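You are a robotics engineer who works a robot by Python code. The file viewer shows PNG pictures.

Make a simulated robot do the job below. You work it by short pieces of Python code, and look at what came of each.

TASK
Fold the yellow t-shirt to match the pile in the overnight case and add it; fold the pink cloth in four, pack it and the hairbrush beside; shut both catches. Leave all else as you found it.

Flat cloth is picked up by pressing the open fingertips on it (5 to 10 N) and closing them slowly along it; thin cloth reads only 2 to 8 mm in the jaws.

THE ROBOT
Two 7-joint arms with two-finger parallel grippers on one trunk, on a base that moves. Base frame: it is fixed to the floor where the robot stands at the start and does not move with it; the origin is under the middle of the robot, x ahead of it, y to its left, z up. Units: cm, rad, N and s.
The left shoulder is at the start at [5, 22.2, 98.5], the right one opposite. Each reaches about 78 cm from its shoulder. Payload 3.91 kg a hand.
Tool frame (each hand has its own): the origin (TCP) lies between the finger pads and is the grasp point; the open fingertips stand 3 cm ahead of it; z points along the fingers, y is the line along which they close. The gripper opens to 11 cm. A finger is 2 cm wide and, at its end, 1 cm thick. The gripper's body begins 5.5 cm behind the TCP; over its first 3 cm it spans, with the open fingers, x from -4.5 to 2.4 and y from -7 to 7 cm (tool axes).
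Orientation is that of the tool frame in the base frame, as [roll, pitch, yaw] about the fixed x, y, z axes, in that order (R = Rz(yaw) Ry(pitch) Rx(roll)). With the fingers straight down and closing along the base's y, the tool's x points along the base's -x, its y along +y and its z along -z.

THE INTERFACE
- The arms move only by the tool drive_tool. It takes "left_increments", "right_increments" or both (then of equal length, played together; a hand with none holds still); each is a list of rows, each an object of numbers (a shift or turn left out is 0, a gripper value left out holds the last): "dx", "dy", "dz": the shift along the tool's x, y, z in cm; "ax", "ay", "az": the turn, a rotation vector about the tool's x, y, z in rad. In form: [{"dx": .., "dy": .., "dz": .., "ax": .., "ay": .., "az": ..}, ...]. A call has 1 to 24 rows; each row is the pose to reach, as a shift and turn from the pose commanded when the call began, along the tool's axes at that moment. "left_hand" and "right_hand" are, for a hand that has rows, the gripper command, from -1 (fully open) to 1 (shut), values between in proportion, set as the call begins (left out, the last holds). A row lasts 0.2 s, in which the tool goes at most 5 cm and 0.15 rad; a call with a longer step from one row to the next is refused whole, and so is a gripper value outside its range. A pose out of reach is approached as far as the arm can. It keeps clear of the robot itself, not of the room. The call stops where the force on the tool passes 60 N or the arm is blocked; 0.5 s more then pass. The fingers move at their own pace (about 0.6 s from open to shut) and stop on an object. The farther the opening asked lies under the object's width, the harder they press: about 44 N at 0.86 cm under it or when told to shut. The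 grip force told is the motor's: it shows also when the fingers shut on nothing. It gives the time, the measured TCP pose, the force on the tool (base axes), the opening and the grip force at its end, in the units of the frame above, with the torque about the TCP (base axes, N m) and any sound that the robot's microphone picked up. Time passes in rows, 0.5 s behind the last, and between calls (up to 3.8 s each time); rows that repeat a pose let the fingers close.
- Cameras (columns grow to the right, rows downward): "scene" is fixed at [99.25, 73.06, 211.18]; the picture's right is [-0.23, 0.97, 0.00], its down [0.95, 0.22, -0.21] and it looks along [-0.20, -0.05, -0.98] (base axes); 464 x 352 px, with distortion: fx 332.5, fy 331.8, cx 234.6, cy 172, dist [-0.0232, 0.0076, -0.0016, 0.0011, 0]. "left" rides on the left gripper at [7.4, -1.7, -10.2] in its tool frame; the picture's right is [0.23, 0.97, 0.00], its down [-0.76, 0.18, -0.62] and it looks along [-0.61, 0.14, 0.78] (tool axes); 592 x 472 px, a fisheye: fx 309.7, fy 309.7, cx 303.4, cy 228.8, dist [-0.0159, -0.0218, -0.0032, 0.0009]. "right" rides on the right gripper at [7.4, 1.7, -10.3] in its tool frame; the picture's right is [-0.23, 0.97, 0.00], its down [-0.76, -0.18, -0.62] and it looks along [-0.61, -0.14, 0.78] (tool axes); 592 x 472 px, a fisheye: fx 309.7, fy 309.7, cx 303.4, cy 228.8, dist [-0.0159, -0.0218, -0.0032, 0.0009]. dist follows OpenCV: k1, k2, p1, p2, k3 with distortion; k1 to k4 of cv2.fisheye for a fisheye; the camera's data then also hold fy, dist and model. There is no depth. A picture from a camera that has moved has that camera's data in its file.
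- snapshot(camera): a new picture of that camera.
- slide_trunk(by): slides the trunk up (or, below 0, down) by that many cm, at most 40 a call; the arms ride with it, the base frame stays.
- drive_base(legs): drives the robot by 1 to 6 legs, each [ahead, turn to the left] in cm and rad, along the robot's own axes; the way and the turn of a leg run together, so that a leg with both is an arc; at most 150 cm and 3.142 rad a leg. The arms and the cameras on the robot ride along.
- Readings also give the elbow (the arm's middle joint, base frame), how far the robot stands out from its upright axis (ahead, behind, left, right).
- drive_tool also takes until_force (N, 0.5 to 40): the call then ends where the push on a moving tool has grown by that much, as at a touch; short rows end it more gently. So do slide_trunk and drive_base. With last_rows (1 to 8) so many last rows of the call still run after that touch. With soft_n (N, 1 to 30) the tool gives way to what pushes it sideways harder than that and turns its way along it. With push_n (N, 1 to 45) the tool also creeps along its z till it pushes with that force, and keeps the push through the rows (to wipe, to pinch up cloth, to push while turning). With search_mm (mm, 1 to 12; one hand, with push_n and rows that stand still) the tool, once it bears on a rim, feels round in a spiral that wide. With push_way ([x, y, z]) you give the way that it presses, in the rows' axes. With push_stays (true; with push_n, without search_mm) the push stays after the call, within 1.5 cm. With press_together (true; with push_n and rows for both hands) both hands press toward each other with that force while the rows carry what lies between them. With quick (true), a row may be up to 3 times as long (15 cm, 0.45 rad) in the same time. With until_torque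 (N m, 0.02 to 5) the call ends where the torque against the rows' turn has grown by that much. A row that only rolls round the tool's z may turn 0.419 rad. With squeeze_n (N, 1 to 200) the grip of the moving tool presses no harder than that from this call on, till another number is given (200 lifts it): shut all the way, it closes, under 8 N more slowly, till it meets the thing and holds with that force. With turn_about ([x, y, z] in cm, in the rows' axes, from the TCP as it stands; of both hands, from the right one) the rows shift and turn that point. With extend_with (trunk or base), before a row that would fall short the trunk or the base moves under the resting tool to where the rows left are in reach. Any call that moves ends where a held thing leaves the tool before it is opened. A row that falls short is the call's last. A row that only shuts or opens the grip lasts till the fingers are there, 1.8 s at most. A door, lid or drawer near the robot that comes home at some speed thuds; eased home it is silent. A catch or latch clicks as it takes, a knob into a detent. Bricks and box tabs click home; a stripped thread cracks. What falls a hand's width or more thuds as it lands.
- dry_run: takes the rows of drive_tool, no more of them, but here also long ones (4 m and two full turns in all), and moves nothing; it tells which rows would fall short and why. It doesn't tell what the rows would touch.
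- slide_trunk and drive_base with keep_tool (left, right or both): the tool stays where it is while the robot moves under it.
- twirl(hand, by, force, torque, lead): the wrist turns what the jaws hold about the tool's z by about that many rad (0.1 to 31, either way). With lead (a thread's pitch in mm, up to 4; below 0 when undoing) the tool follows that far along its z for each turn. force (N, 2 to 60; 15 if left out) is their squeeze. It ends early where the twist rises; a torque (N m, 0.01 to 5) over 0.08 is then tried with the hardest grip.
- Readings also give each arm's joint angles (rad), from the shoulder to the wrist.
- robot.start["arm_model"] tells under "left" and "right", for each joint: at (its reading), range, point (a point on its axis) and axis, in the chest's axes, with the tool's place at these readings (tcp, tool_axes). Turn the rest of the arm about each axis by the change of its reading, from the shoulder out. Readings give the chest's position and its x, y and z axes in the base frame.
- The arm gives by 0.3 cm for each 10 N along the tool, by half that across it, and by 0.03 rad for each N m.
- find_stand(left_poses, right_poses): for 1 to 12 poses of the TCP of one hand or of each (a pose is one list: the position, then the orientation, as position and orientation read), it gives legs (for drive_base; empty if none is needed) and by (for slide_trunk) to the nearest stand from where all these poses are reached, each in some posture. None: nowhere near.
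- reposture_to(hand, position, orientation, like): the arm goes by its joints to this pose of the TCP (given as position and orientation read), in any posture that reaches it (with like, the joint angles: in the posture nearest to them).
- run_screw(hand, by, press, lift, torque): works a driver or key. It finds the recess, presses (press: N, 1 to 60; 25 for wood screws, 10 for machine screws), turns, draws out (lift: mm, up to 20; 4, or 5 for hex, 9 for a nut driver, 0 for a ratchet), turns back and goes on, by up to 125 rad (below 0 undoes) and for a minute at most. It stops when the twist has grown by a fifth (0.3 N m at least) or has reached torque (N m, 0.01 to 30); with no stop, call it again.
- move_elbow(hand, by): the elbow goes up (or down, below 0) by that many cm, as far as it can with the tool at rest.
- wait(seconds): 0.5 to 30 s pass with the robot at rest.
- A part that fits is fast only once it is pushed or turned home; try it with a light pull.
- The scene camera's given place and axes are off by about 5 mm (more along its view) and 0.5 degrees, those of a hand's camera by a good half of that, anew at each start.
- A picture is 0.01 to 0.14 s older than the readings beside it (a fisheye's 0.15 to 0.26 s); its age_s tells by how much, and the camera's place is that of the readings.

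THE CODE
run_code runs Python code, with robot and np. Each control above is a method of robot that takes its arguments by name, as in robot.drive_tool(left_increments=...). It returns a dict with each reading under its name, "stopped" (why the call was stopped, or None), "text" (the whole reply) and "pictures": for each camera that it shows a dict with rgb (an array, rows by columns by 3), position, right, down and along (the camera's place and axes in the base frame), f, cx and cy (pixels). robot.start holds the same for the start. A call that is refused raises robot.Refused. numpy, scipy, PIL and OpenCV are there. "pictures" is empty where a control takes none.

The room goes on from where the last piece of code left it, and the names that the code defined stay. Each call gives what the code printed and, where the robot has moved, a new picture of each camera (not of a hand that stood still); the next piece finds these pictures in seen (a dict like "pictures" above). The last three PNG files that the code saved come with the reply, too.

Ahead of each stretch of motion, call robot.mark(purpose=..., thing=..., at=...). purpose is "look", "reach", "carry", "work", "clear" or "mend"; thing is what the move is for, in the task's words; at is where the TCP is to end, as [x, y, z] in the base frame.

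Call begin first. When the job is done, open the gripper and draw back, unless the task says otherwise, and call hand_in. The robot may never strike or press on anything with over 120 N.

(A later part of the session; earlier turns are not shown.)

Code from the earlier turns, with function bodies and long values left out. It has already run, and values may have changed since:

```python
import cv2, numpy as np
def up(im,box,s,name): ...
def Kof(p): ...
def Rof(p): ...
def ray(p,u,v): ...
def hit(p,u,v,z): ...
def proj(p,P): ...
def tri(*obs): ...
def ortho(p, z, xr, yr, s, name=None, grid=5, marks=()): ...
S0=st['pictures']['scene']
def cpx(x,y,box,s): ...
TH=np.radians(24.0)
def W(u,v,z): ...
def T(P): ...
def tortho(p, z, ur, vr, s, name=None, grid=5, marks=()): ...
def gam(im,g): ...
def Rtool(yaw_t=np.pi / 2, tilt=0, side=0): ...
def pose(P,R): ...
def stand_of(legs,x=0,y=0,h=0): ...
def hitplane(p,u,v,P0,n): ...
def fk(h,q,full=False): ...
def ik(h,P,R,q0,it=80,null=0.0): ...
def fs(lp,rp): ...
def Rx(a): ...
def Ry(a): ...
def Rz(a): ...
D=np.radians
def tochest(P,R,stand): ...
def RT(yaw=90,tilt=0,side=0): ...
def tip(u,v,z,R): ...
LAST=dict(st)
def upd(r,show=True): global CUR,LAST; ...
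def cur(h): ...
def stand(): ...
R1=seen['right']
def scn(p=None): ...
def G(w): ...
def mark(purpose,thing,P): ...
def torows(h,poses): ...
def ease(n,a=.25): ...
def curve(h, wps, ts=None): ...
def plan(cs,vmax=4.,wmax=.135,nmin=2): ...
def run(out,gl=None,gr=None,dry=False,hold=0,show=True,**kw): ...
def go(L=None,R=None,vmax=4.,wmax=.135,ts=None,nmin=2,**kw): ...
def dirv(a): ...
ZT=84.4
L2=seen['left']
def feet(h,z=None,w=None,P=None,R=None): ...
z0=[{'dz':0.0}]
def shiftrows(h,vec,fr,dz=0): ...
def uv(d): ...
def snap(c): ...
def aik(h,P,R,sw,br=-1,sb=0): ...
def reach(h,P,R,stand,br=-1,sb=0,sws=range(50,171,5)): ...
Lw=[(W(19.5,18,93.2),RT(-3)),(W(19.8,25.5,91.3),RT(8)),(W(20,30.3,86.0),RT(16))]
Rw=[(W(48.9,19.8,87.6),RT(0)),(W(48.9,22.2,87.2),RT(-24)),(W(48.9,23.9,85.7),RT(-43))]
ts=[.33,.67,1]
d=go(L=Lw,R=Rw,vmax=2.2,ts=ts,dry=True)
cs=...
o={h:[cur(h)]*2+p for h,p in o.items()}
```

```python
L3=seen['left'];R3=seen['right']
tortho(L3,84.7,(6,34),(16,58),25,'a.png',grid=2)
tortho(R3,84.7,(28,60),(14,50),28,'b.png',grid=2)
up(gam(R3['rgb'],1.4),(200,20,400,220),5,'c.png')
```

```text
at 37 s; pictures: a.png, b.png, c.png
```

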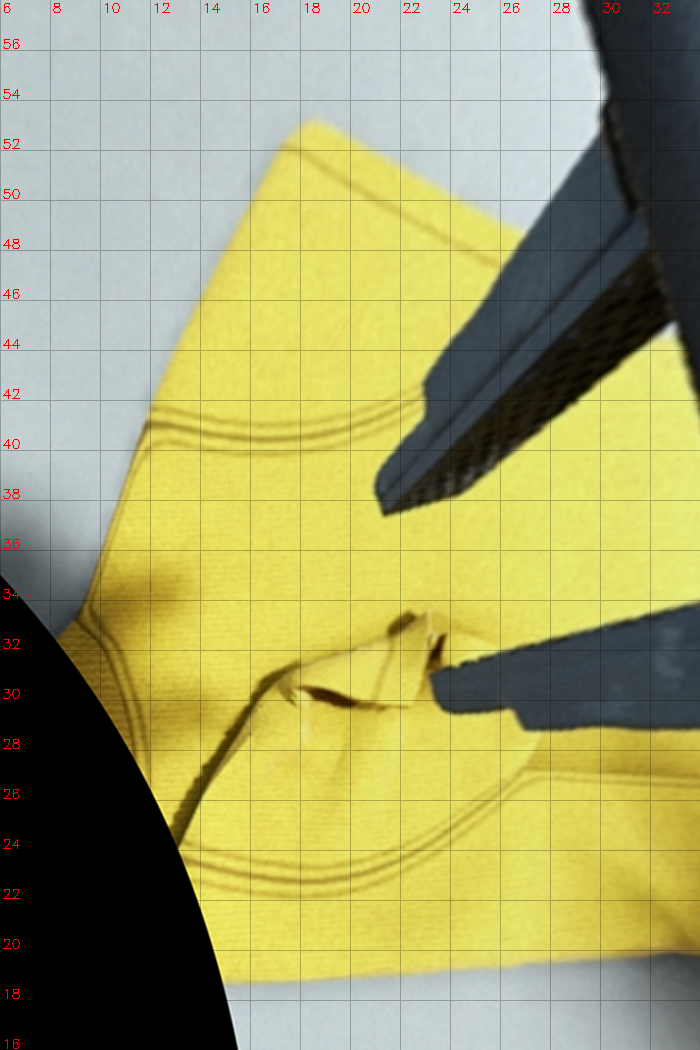

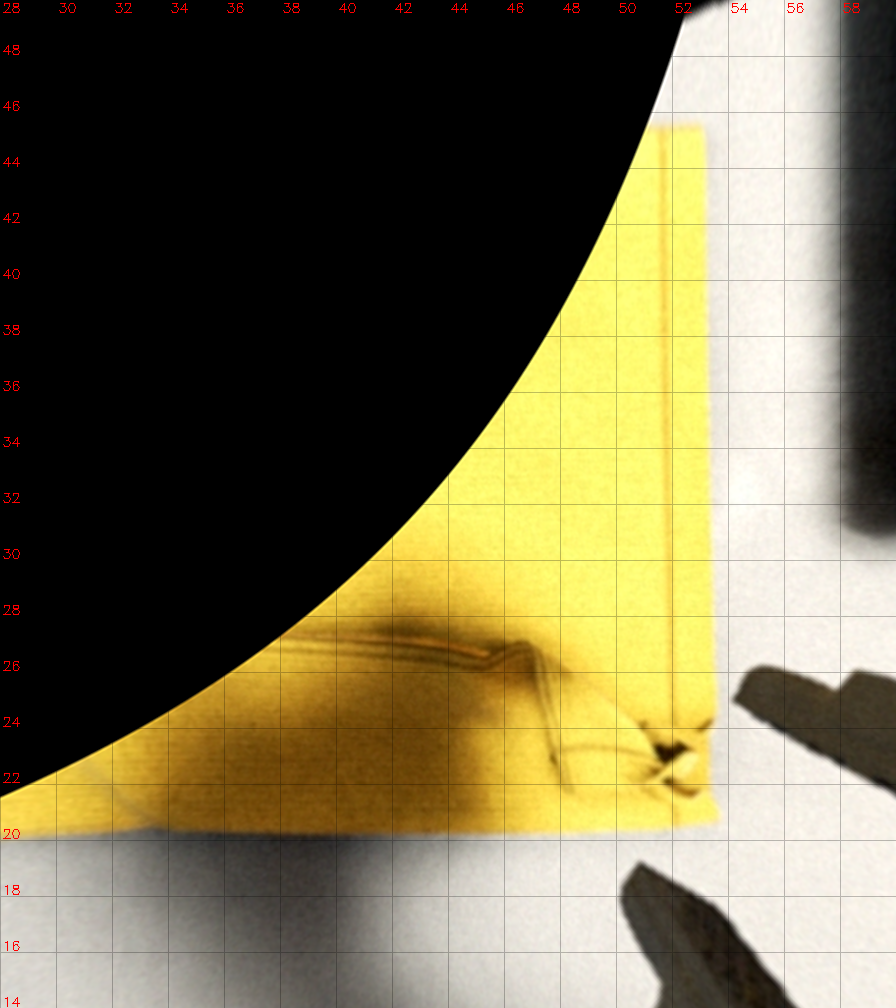

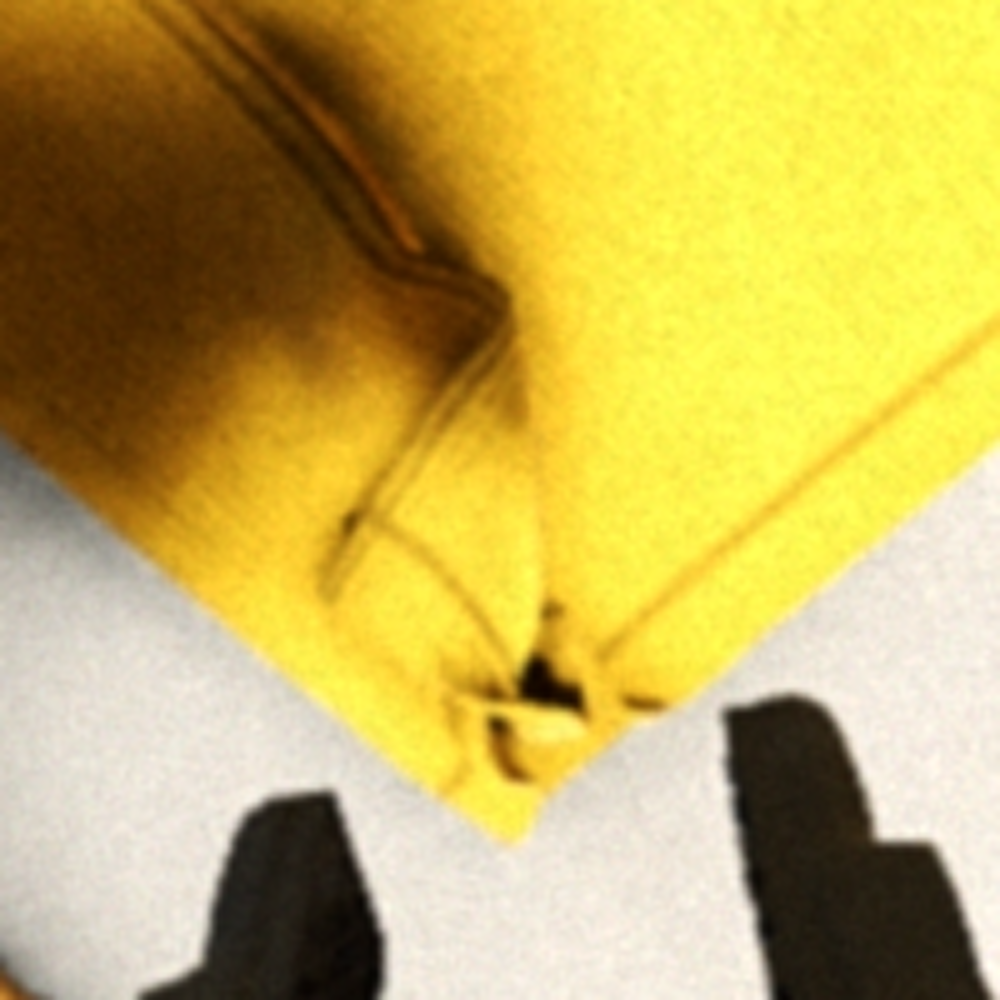

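```python
for v in (46,49,52,55,58):
    print(v,fs([pose(W(19,v,87.3),RT(20))],[pose(W(51,v-7,87.3),RT(-45))]))
for sd in [(35,-14,82,108.5),(35,-12,82,108.5)]:
    print(sd)
    for nm,h,u,v,R,br in [('S','left',18.8,51,RT(14),-1),('Se','left',19,22,RT(-14),-1),('Se roll','left',19,22,RT(-14,0,30),-1),('Se roll','left',19,22,RT(-14,0,-30),-1),('H','right',51,43.7,RT(-45),1),('He','right',51,31,RT(45),1),('He','right',51,31,RT(45,0,30),1),('He','right',51,31,RT(45,0,-30),1)]:
        print('  ',nm,(Rz(-TH)@R[:,2]).round(2),reach(h,tip(u,v,84.3,R),R,sd,br))
up(gam(L2['rgb'],.7),(0,20,220,400),3,'a.png')
```

```text
46 (array([ 43.8, -12.1,   0. ]), 87, 0.0, [[0.0, -0.464], [16.77, 0.0], [0.0, 0.726]])
49 (array([ 43.8, -12.1,   0. ]), 87, 0.0, [[0.0, -0.464], [16.77, 0.0], [0.0, 0.726]])
52 None
55 None
58 None
(35, -14, 82, 108.5)
   S [ 0.  0. -1.] m0.56 L57 sw(50, 140) q[ 1.6  0.3 -1.9  0.6  1.9 -1.4 -1. ]
   Se [ 0.  0. -1.] m0.25 L29 sw(65, 125) q[ 1.2  1.  -1.2  2.3  1.4 -1.7 -0.5]
   Se roll [-0.12 -0.49 -0.87] m0.44 L40 sw(80, 135) q[ 1.8  0.7 -2.1  1.8  2.1 -1.6 -0.8]
   Se roll [ 0.12  0.49 -0.87] far/near 18.2
   H [ 0.  0. -1.] m0.49 L56 sw(50, 145) q[ 1.6  0.1 -1.7  0.7 -1.5  1.5 -0.3]
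   He [ 0.  0. -1.] m0.66 L44 sw(55, 145) q[ 1.7  0.5 -1.9  1.6 -1.4  1.3 -1.4]
   He [ 0.35 -0.35 -0.87] m0.33 L53 sw(95, 150) q[ 1.8 -0.  -2.2  1.  -1.   1.7 -1.6]
   He [-0.35  0.35 -0.87] m0.54 L36 sw(50, 130) q[ 0.8  0.7 -0.8  2.  -2.1  1.5 -1.5]
(35, -12, 82, 108.5)
   S [ 0.  0. -1.] m0.61 L55 sw(50, 140) q[ 1.7  0.4 -2.   0.8  1.9 -1.4 -0.8]
   Se [ 0.  0. -1.] m0.17 L27 sw(65, 120) q[ 1.   1.  -1.1  2.3  1.4 -1.8 -0.4]
   Se roll [-0.12 -0.49 -0.87] m0.47 L38 sw(80, 130) q[ 1.8  0.8 -2.1  1.9  2.1 -1.5 -0.7]
   Se roll [ 0.12  0.49 -0.87] far/near 16.3
   H [ 0.  0. -1.] m0.57 L54 sw(50, 145) q[ 1.6  0.2 -1.8  0.9 -1.4  1.4 -0.2]
   He [ 0.  0. -1.] m0.67 L42 sw(60, 145) q[ 1.7  0.5 -1.9  1.7 -1.4  1.3 -1.3]
   He [ 0.35 -0.35 -0.87] m0.33 L51 sw(95, 150) q[ 1.8  0.  -2.2  1.2 -1.   1.6 -1.6]
   He [-0.35  0.35 -0.87] m0.46 L34 sw(50, 130) q[ 0.7  0.6 -0.7  2.1 -2.1  1.5 -1.5]
at 37 s; pictures: scene, a.png
```

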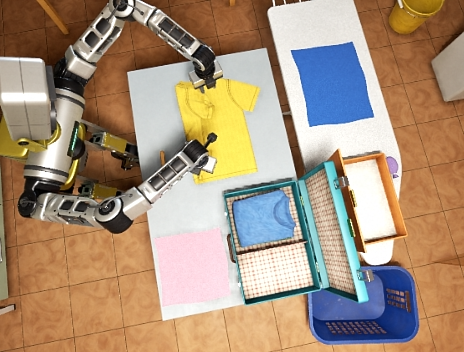

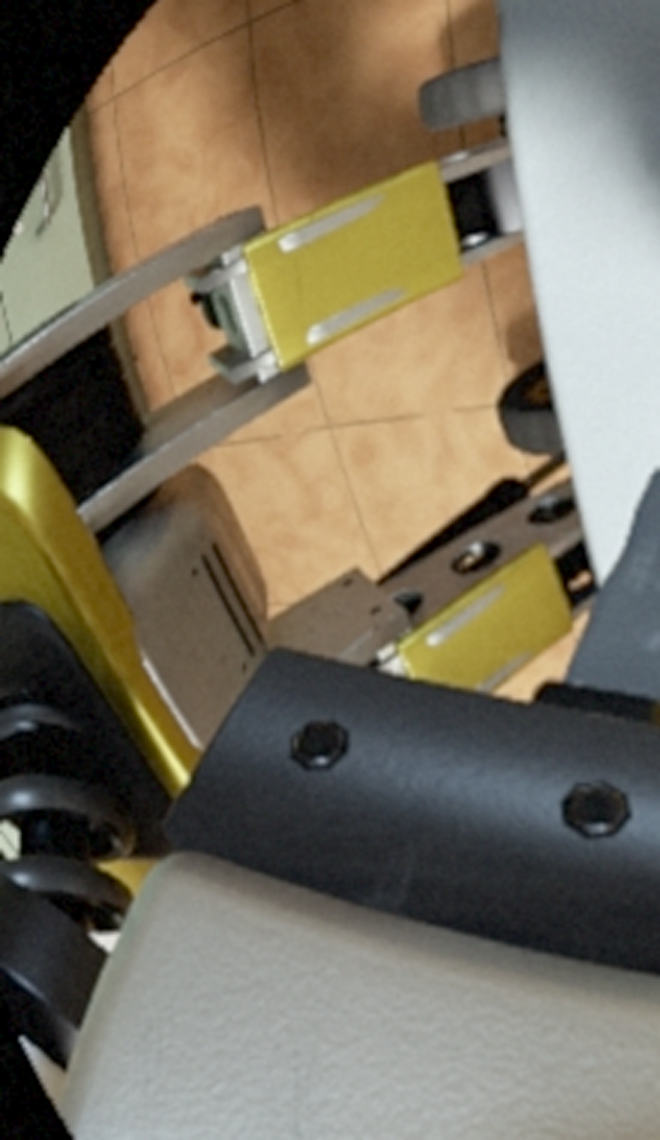

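```python
mark('reach','yellow t-shirt',W(19,50,97))
r=upd(robot.drive_base(legs=[[11.5,float(D(10))]]))
sd=stand()
R=RT(14);p,r_=tochest(tip(18.8,46,96,R),R,sd)
q1=aik('left',p,r_,D(115))[0];q0=np.array(LAST['left_joint angles']);print(q1.round(2))
for s in np.linspace(0,1,9):
    p,rr=fk('left',q0+(q1-q0)*s);print(T(W(sd[0],sd[1],sd[3])+Rz(TH+D(sd[2]))@(p+3*rr[:,2])).round(0),rr[:,2].round(2))
```

```text
t 38.4 stop: None | base [ 34.1 -13.1] 81.3 chest z 108.58
  left tips [12.36 40.73 93.96] F [-0.4 -1.7  1.1] w 3.63 g 0.0 elb [ -3.  17. 120.] q [-0.95  2.36  0.85  1.48  2.03 -1.38 -0.47]
  right tips [43.12 38.54 94.  ] F [ 0.7 -1.   1.4] w 3.61 g 0.1 elb [ 62.  17. 119.] q [ 1.95  0.07 -1.97  1.08 -1.06  1.44 -0.46]
[ 2.01  0.52 -2.09  1.11  2.04 -1.5  -0.7 ]
[12. 41. 94.] [ 0.  0. -1.]
[-4. 39. 98.] [ 0.09  0.01 -1.  ]
[-13.  35.  96.] [ 0.14 -0.1  -0.99]
[-14.  32.  89.] [ 0.17 -0.3  -0.94]
[-8. 33. 83.] [ 0.14 -0.5  -0.86]
[ 3. 37. 81.] [ 0.03 -0.61 -0.8 ]
[12. 40. 83.] [-0.09 -0.56 -0.82]
[18. 43. 88.] [-0.12 -0.35 -0.93]
[19. 46. 96.] [-0.  0. -1.]
at 38 s; pictures: scene, right, left
```

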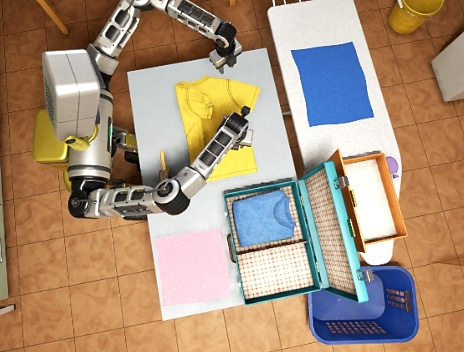

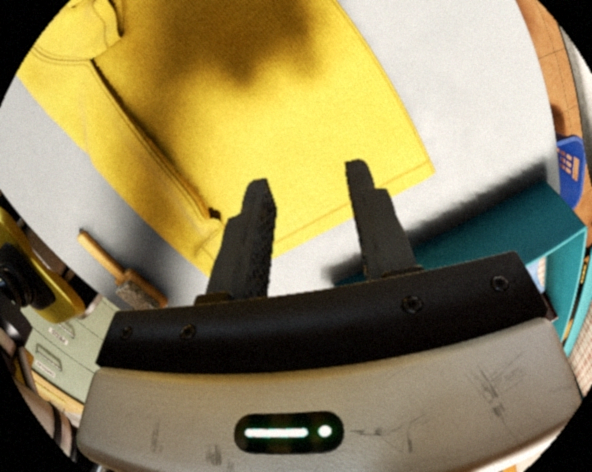

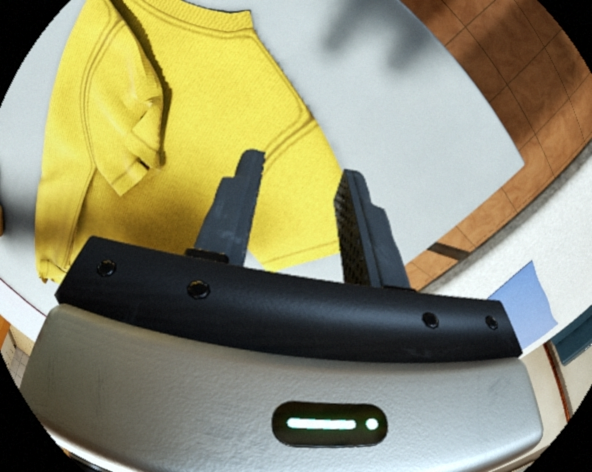

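```python
def repost(h,P,R,q):
    ps=pose(P,R)
    return upd(robot.reposture_to(hand=h,position=ps[:3],orientation=ps[3:],like=[float(a) for a in q]))
L4=seen['left'];R4=seen['right']
try:
    r=repost('left',tip(18.8,46,96,R),R,q1)
except robot.Refused as e:print('refused',e)
```

```text
t 44.7 stop: None | base [ 34.5 -12.8] 81.7 chest z 108.56
  left tips [18.8  46.02 95.98] F [-1.6 -0.3  1. ] w 3.63 g 0.1 elb [  3.  22. 118.] q [ 1.97  0.55 -1.99  1.12  1.96 -1.54 -0.69]
  right tips [43.12 38.58 94.03] F [ 0.5  1.9 -0.4] w 3.61 g 0.1 elb [ 62.  17. 119.] q [ 1.94  0.07 -1.96  1.08 -1.07  1.44 -0.46]
at 45 s; pictures: scene, left
```

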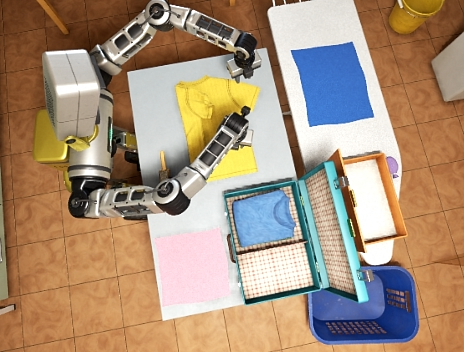

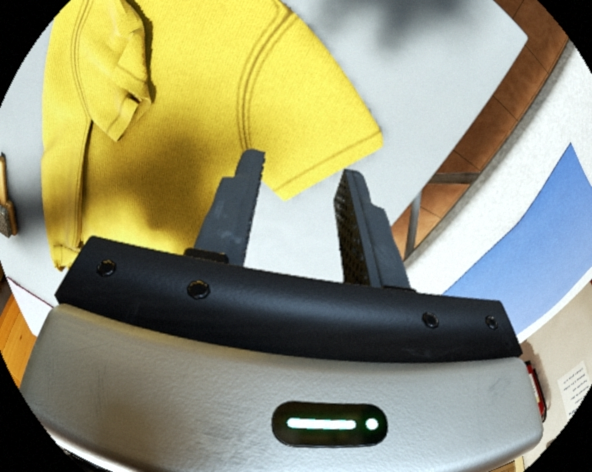

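```python
L5=seen['left']
tortho(L5,84.4,(6,40),(14,60),22,'a.png',grid=2)
tortho(R4,84.4,(26,62),(14,56),22,'b.png',grid=2)
print(T(hit(L5,383,148,84.4)),T(hit(R4,435,171,84.4)),T(hit(L3,486,222,84.4)),T(hit(R3,519,20,84.4)))
```

```text
[18.35845415 53.67414592 84.4       ] [52.86912235 45.87543935 84.4       ] [18.38672574 54.11886452 84.4       ] [53.238662   45.69485819 84.4       ]
at 45 s; pictures: a.png, b.png
```

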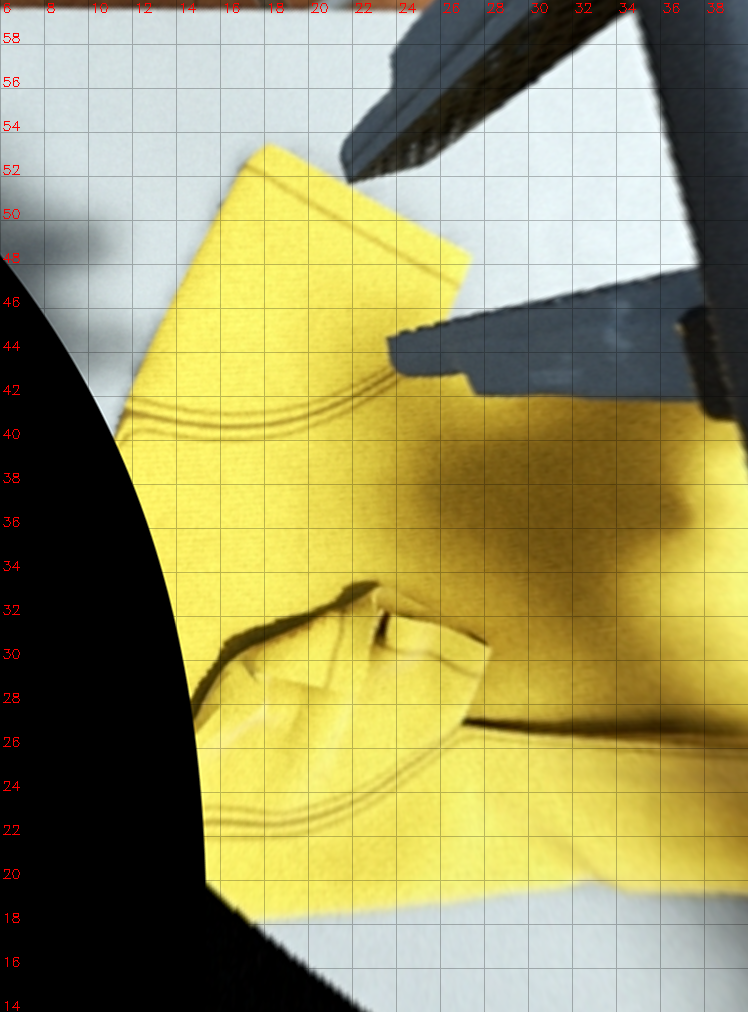

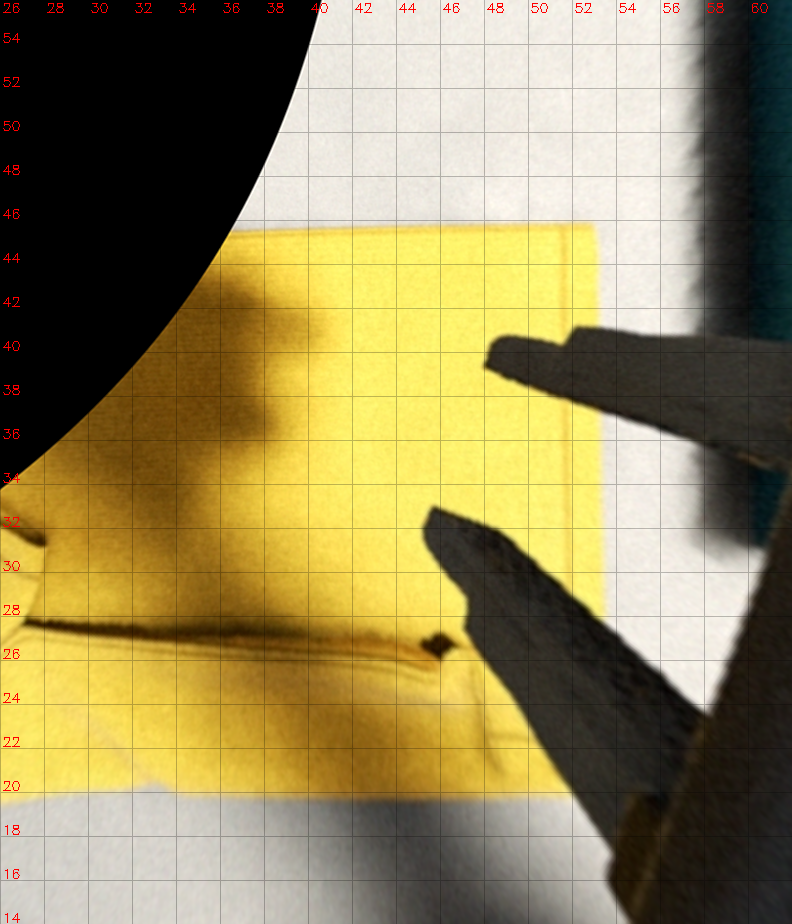

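```python
print('case corner',T(tri((R1,86,291),(scn(S0),*cpx(146,328,(200,140),6)))[0]))
fS=np.array([18.2,53.6])+dirv(-77)*(1.1+1.3);fH=np.array([52.8,45.8])+dirv(-135)*(1.1+1.25)
mark('reach','yellow t-shirt',W(*fS,ZT+5))
Lw=[(W(*fS,86.6),RT(13))];Rw=[(W(fH[0]-1.5,fH[1]-1,91.5),RT(-40)),(W(*fH,86.6),RT(-45))]
d=go(L=Lw,R=Rw,dry=True)
if 'every row' in d['text']:
    r=go(L=Lw,R=Rw,gl=2.6,gr=2.5,vmax=3)
    Lc=r['pictures']['left'];Rc=r['pictures']['right']
    tortho(Lc,84.35,(12,26),(44,58),50,'a.png',grid=1,marks=feet('left'))
    tortho(Rc,84.35,(46,60),(38,52),50,'b.png',grid=1,marks=feet('right'))
```

```text
case corner [59.91168328 31.25375188 92.3       ]
6 rows: every row is in reach
t 46.5 stop: None | base [ 34.5 -12.8] 81.7 chest z 108.56
  left tips [18.77 51.23 86.63] F [0.4 0.7 0.6] w 2.62 g 0.1 elb [  8.  25. 112.] q [ 1.7   0.39 -1.96  0.73  1.9  -1.45 -0.9 ]
  right tips [51.1  44.13 86.56] F [0.9 0.9 3.5] w 2.5 g 0.0 elb [ 62.  18. 113.] q [ 1.75  0.08 -2.05  0.78 -1.1   1.39 -0.32]
  > left joints allow a turn about the tool's z of: [2.094, -4.014]
  > right joints allow a turn about the tool's z of: [3.316, -2.618]
Traceback (most recent call last):
  File "code28", line 9, in <module>
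    Lc=r['pictures']['left'];Rc=r['pictures']['right']
       ~~~~~~~~~~~~~^^^^^^^^
KeyError: 'left'
at 46 s; pictures: scene, right, left
```

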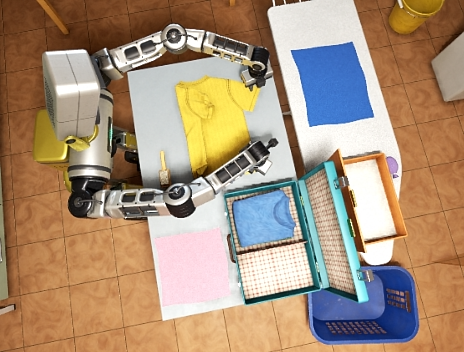

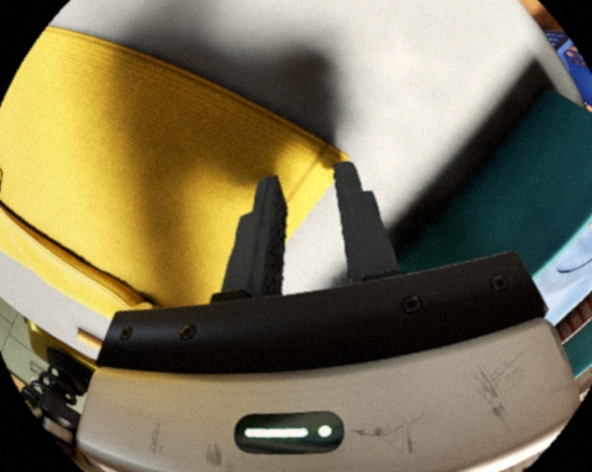

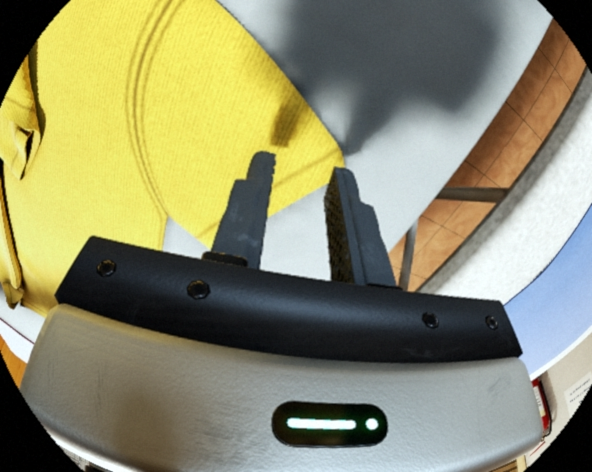

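```python
Lc=seen['left'];Rc=seen['right']
tortho(Lc,84.35,(12,26),(44,58),50,'a.png',grid=1,marks=feet('left'))
tortho(Rc,84.35,(46,60),(38,52),50,'b.png',grid=1,marks=feet('right'));
```

```text
at 46 s; pictures: a.png, b.png
```

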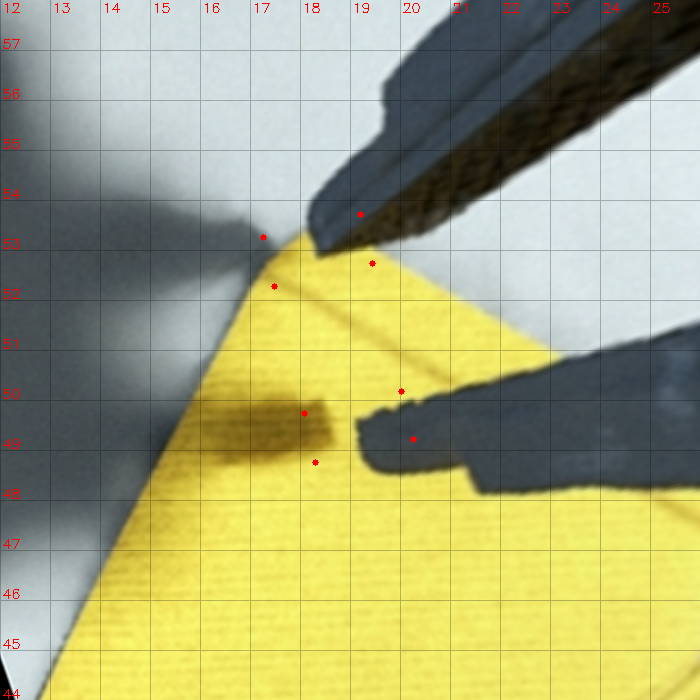

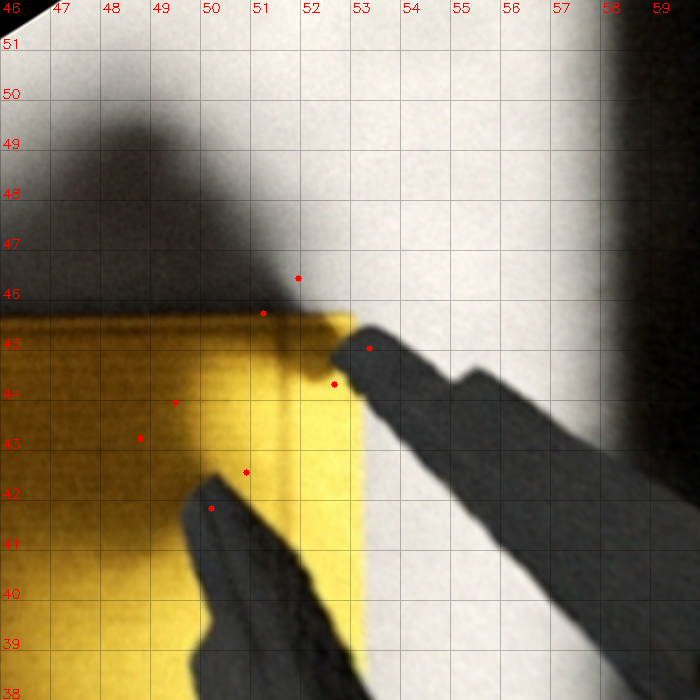

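```python
def press(hs,n=7,rows=5):
    return upd(robot.drive_tool(**{h+'_increments':z0*rows for h in hs},push_n=n,push_stays=True))
def pinch(sh,n=7,rows=7,ramp=5):
    fr=[min(1,(i+1)/ramp) for i in range(rows)];a={}
    for h,v in sh.items():a[h+'_increments']=shiftrows(h,v,fr);a[h+'_hand']=1
    return upd(robot.drive_tool(**a,push_n=n,squeeze_n=7))
fS=np.array([18.75,51.15]);fH=np.array([51.35,44.05])
go(L=[(W(*fS,84.35),RT(13))],R=[(W(*fH,84.35),RT(-45))],vmax=1.2,show=False)
r=press(['left','right'])
if min(LAST['left_wrist_force'][2],LAST['right_wrist_force'][2])>4:
    mark('work','yellow t-shirt',W(*(fS+dirv(-77)),ZT+3))
    r=pinch({'left':uv(dirv(-77))*1.1,'right':uv(dirv(-135))*1.05})
```

```text
t 48.5 stop: None | base [ 34.5 -12.8] 81.7 chest z 108.63
  left tips [18.73 51.22 84.19] F [-0.8  0.5  8.1] w 2.62 g 0.3 elb [  8.  25. 111.] q [ 1.67  0.38 -1.99  0.73  1.92 -1.39 -0.9 ]
  right tips [51.36 44.04 84.24] F [0.3 0.4 6.4] w 2.5 g 0.1 elb [ 63.  18. 112.] q [ 1.71  0.09 -2.06  0.79 -1.12  1.34 -0.31]
  > left joints allow a turn about the tool's z of: [2.094, -4.014]
  > right joints allow a turn about the tool's z of: [3.316, -2.618]
t 50.2 stop: None | base [ 34.5 -12.8] 81.7 chest z 108.63
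  left tips [19.05 50.11 84.21] F [0.4 1.9 6.4] w 0.18 g 35.9 elb [  7.  24. 111.] q [ 1.69  0.44 -1.99  0.85  1.91 -1.37 -0.84]
  right tips [50.65 43.33 84.25] F [0.7 0.  7. ] w 0.0 g 22.6 elb [ 63.  18. 112.] q [ 1.73  0.1  -2.07  0.87 -1.13  1.32 -0.26]
  > left joints allow a turn about the tool's z of: [2.094, -3.84]
  > right joints allow a turn about the tool's z of: [3.316, -2.793]
at 50 s; pictures: scene, right, left
```

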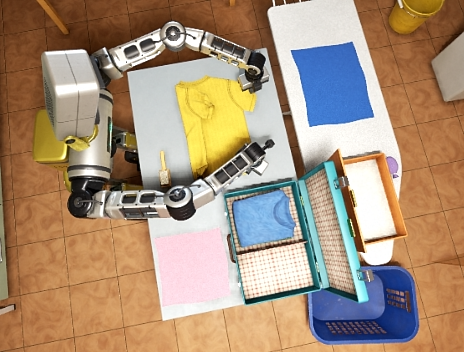

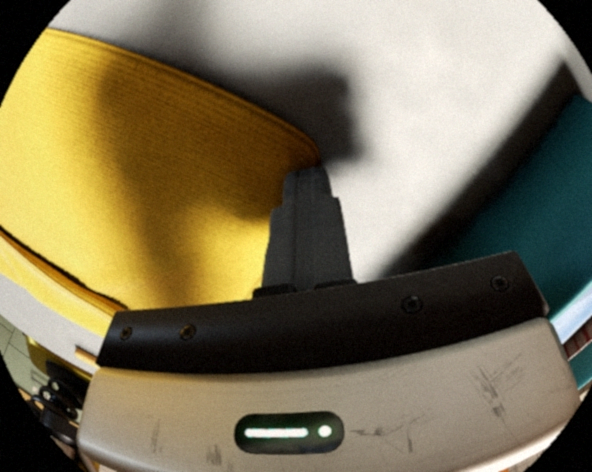

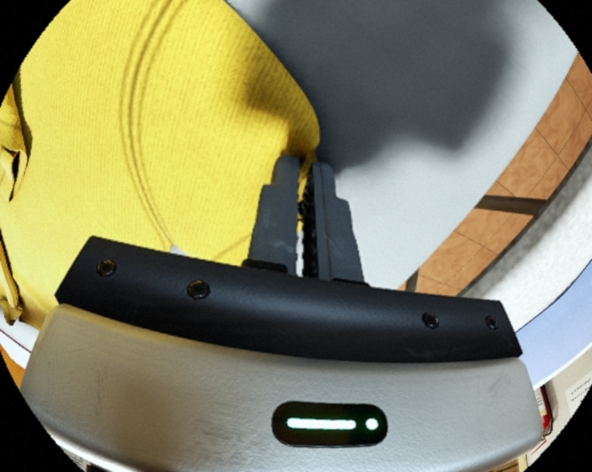

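```python
mark('work','yellow t-shirt',W(19.85,25.1,89.2))
r=go(L=[(W(19.1,49.2,86.3),RT(12)),(W(19.2,46,89),RT(8))],R=[(W(50.65,43.0,85.3),RT(-42)),(W(50.7,41.6,86.4),RT(-28))],vmax=1.8,ts=[.4,1],gl=0,gr=0,squeeze_n=30)
```

```text
t 51.9 stop: None | base [ 34.5 -12.8] 81.7 chest z 108.62
  left tips [19.15 46.02 88.71] F [-1.9  0.6  1.5] w 0.18 g 26.4 elb [  3.  23. 114.] q [ 1.83  0.57 -1.97  1.17  1.87 -1.43 -0.75]
  right tips [50.71 41.61 86.12] F [ 2.3 -0.2  1.8] w 0.0 g 23.1 elb [ 65.  17. 114.] q [ 1.78  0.18 -2.03  1.01 -1.16  1.34 -0.49]
  > left joints allow a turn about the tool's z of: [2.269, -3.84]
  > right joints allow a turn about the tool's z of: [3.665, -2.443]
at 52 s; pictures: scene, right, left
```

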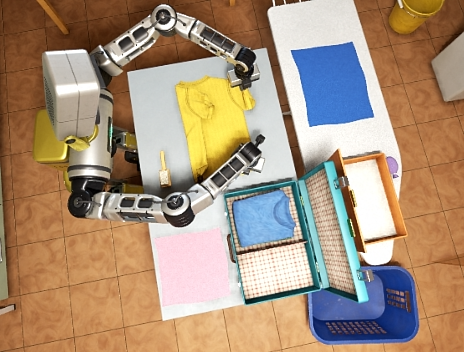

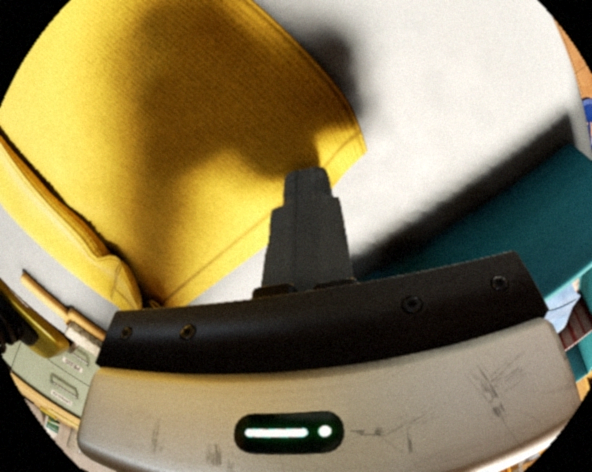

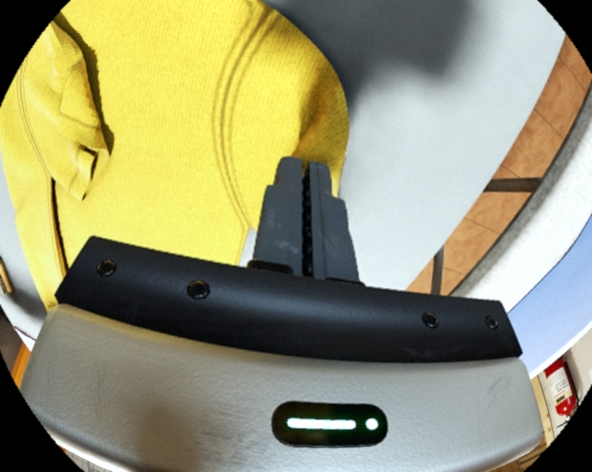

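```python
Rc=seen['right']
tortho(Rc,84.35,(42,60),(34,52),45,'b.png',grid=1)
tortho(scn(),84.3,(0,62),(10,60),16,'a.png',grid=2);
```

```text
at 52 s; pictures: b.png, a.png
```

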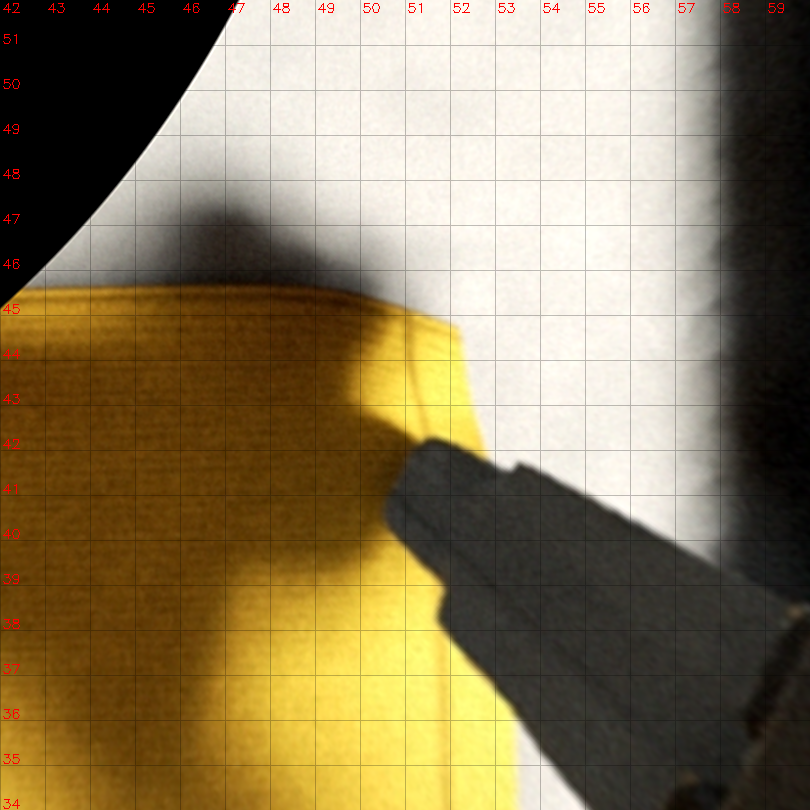

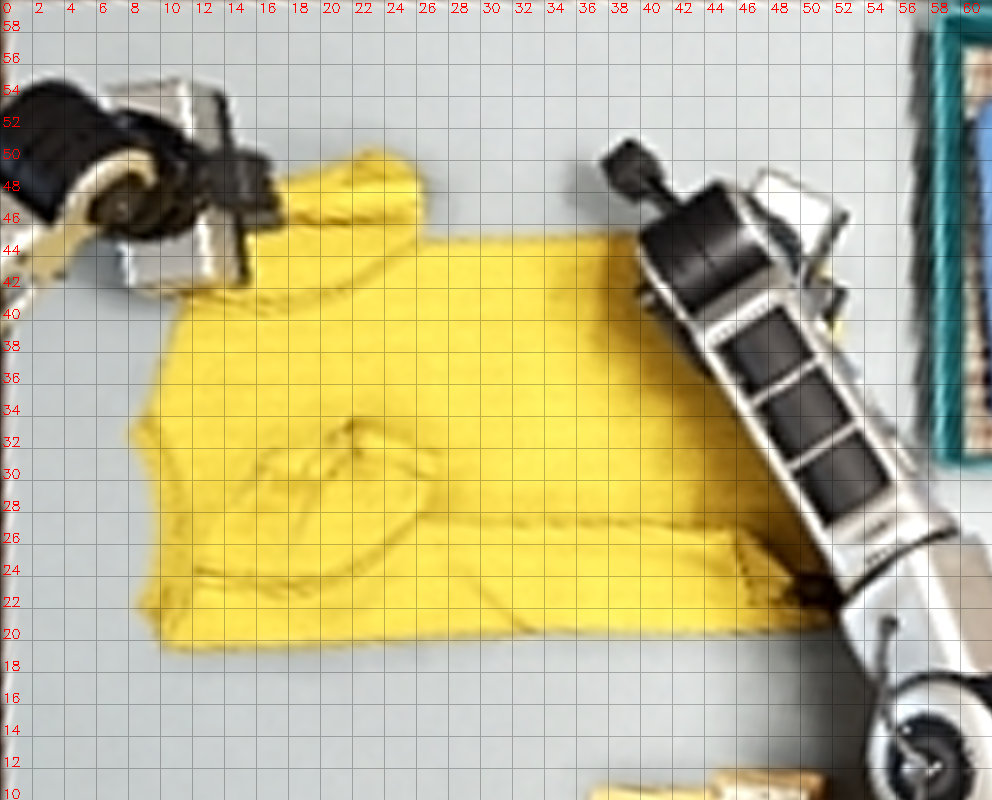

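```python
fH=np.array([50.2,42.7])
mark('mend','yellow t-shirt',W(*fH,ZT+3))
o=plan({'right':curve('right',[(W(*fH,85.7),RT(-45)),(W(*fH,84.35),RT(-45))])},vmax=1.0,nmin=5)
run(o,gr=3.0,show=False)
r=press(['right'])
def pinch(sh,n=7,fr=(0,.2,.4,.6,.8,1,1,1)):
    a={}
    for h,v in sh.items():a[h+'_increments']=shiftrows(h,v,fr);a[h+'_hand']=1
    return upd(robot.drive_tool(**a,push_n=n,squeeze_n=7))
r=pinch({'right':uv(dirv(-135))*0.7})
```

```text
t 54.7 stop: None | base [ 34.5 -12.8] 81.7 chest z 108.62
  left tips [19.14 46.   88.7 ] F [-1.9  0.5  1.3] w 0.18 g 26.1 elb [  3.  23. 114.] q [ 1.83  0.57 -1.97  1.17  1.87 -1.43 -0.75]
  right tips [50.2  42.68 84.24] F [ 1.7 -1.8  6.5] w 3.0 g 0.1 elb [ 63.  18. 112.] q [ 1.73  0.11 -2.05  0.9  -1.15  1.32 -0.23]
  > right joints allow a turn about the tool's z of: [3.316, -2.793]
t 58.1 stop: None | base [ 34.5 -12.8] 81.7 chest z 108.63
  left tips [19.15 46.   88.71] F [-2.   0.4  1.2] w 0.18 g 26.7 elb [  3.  23. 114.] q [ 1.83  0.57 -1.97  1.17  1.87 -1.43 -0.75]
  right tips [49.77 42.27 84.24] F [-0.3  1.6  7.4] w 0.26 g 6.2 elb [ 64.  18. 113.] q [ 1.74  0.12 -2.05  0.95 -1.16  1.31 -0.2 ]
  > right joints allow a turn about the tool's z of: [3.316, -2.793]
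at 58 s; pictures: scene, right
```

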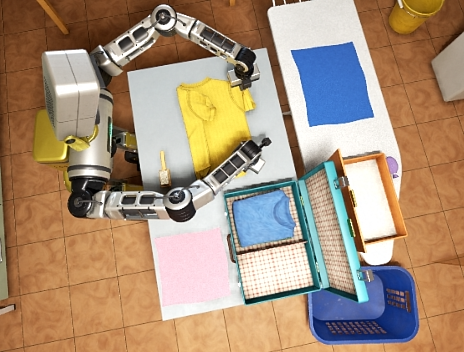

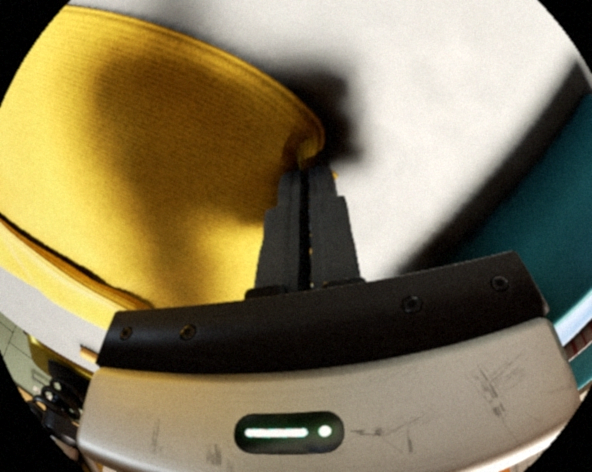

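```python
tortho(scn(),84.3,(0,62),(10,60),16,'a.png',grid=2);
```

```text
at 58 s; pictures: a.png
```

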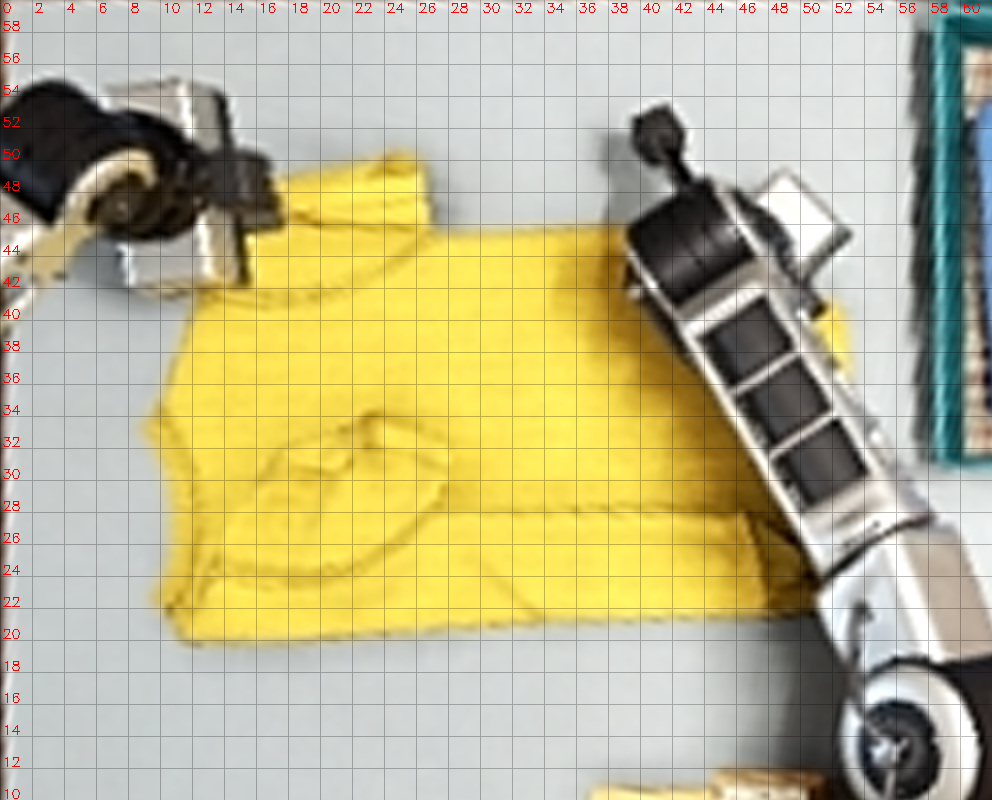

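```python
Lw=[(W(19.5,43,90.8),RT(6)),(W(20,36.5,92),RT(1)),(W(20.4,29.5,89.8),RT(-6)),(W(20.7,25.6,86.3),RT(-11))]
Rw=[(W(49.75,41.6,85.9),RT(-30)),(W(49.8,39.8,87.0),RT(-5)),(W(49.9,37.6,86.7),RT(24)),(W(50,36.3,85.3),RT(45))]
ts=[.2,.48,.78,1]
d=go(L=Lw,R=Rw,vmax=2.2,ts=ts,dry=True)
if 'every row' in d['text']:
    mark('work','yellow t-shirt',W(20.7,25.6,89.3))
    r=go(L=Lw,R=Rw,vmax=2.2,ts=ts,gl=0,gr=0,squeeze_n=30)
    tortho(scn(snap('scene')),84.3,(0,62),(10,60),16,'a.png',grid=2)
```

```text
16 rows: every row is in reach
t 61.7 stop: None | base [ 34.5 -12.8] 81.7 chest z 108.58
  left tips [20.77 25.63 86.34] F [-1.8 -0.3  1.5] w 0.16 g 25.6 elb [ -6.  17. 116.] q [ 1.98  0.91 -2.05  2.16  1.7  -1.31 -0.44]
  right tips [49.93 36.18 85.14] F [ 2.6 -0.1  2.5] w 0.2 g 26.3 elb [ 69.  16. 114.] q [ 1.78  0.32 -1.94  1.36 -1.31  1.33 -1.53]
  > left joints allow a turn about the tool's z of: [2.443, -3.491]
  > right joints allow a turn about the tool's z of: [4.712, -1.396]
at 62 s; pictures: scene, right, left, a.png
```

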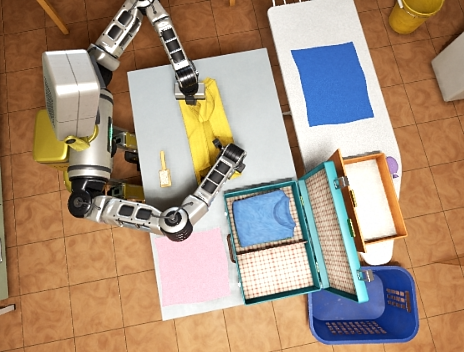

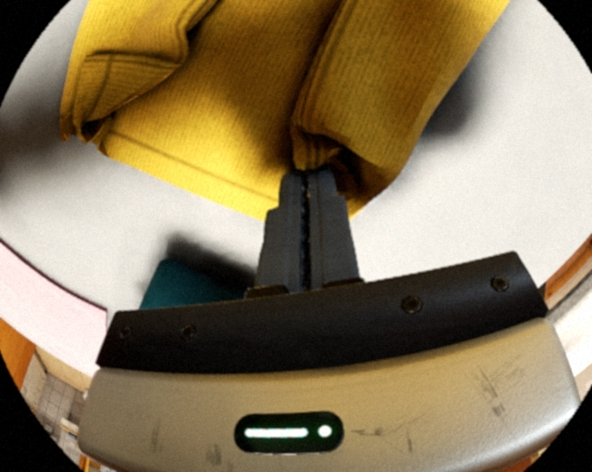

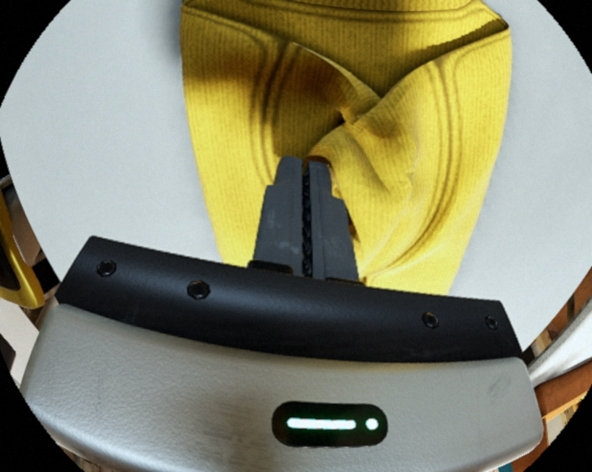

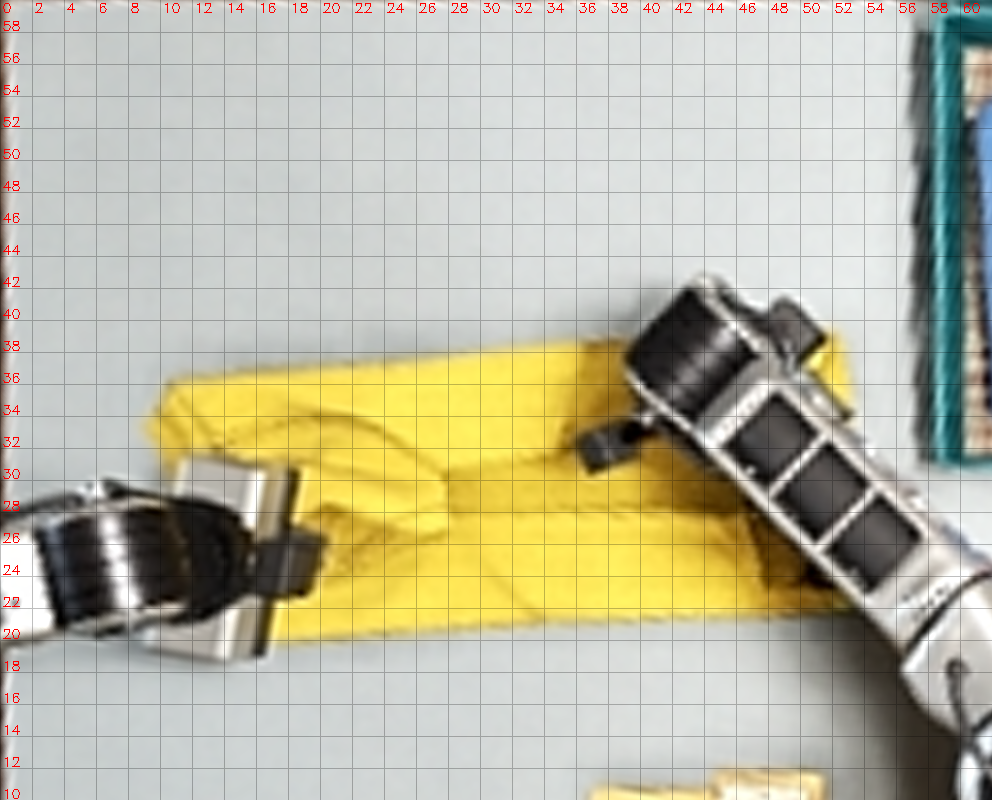

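```python
Rc=seen['right'];Lc=seen['left']
tortho(Rc,84.9,(38,60),(18,46),35,'b.png',grid=1)
tortho(Lc,84.9,(8,34),(16,42),35,'a.png',grid=1);
```

```text
at 62 s; pictures: b.png, a.png
```

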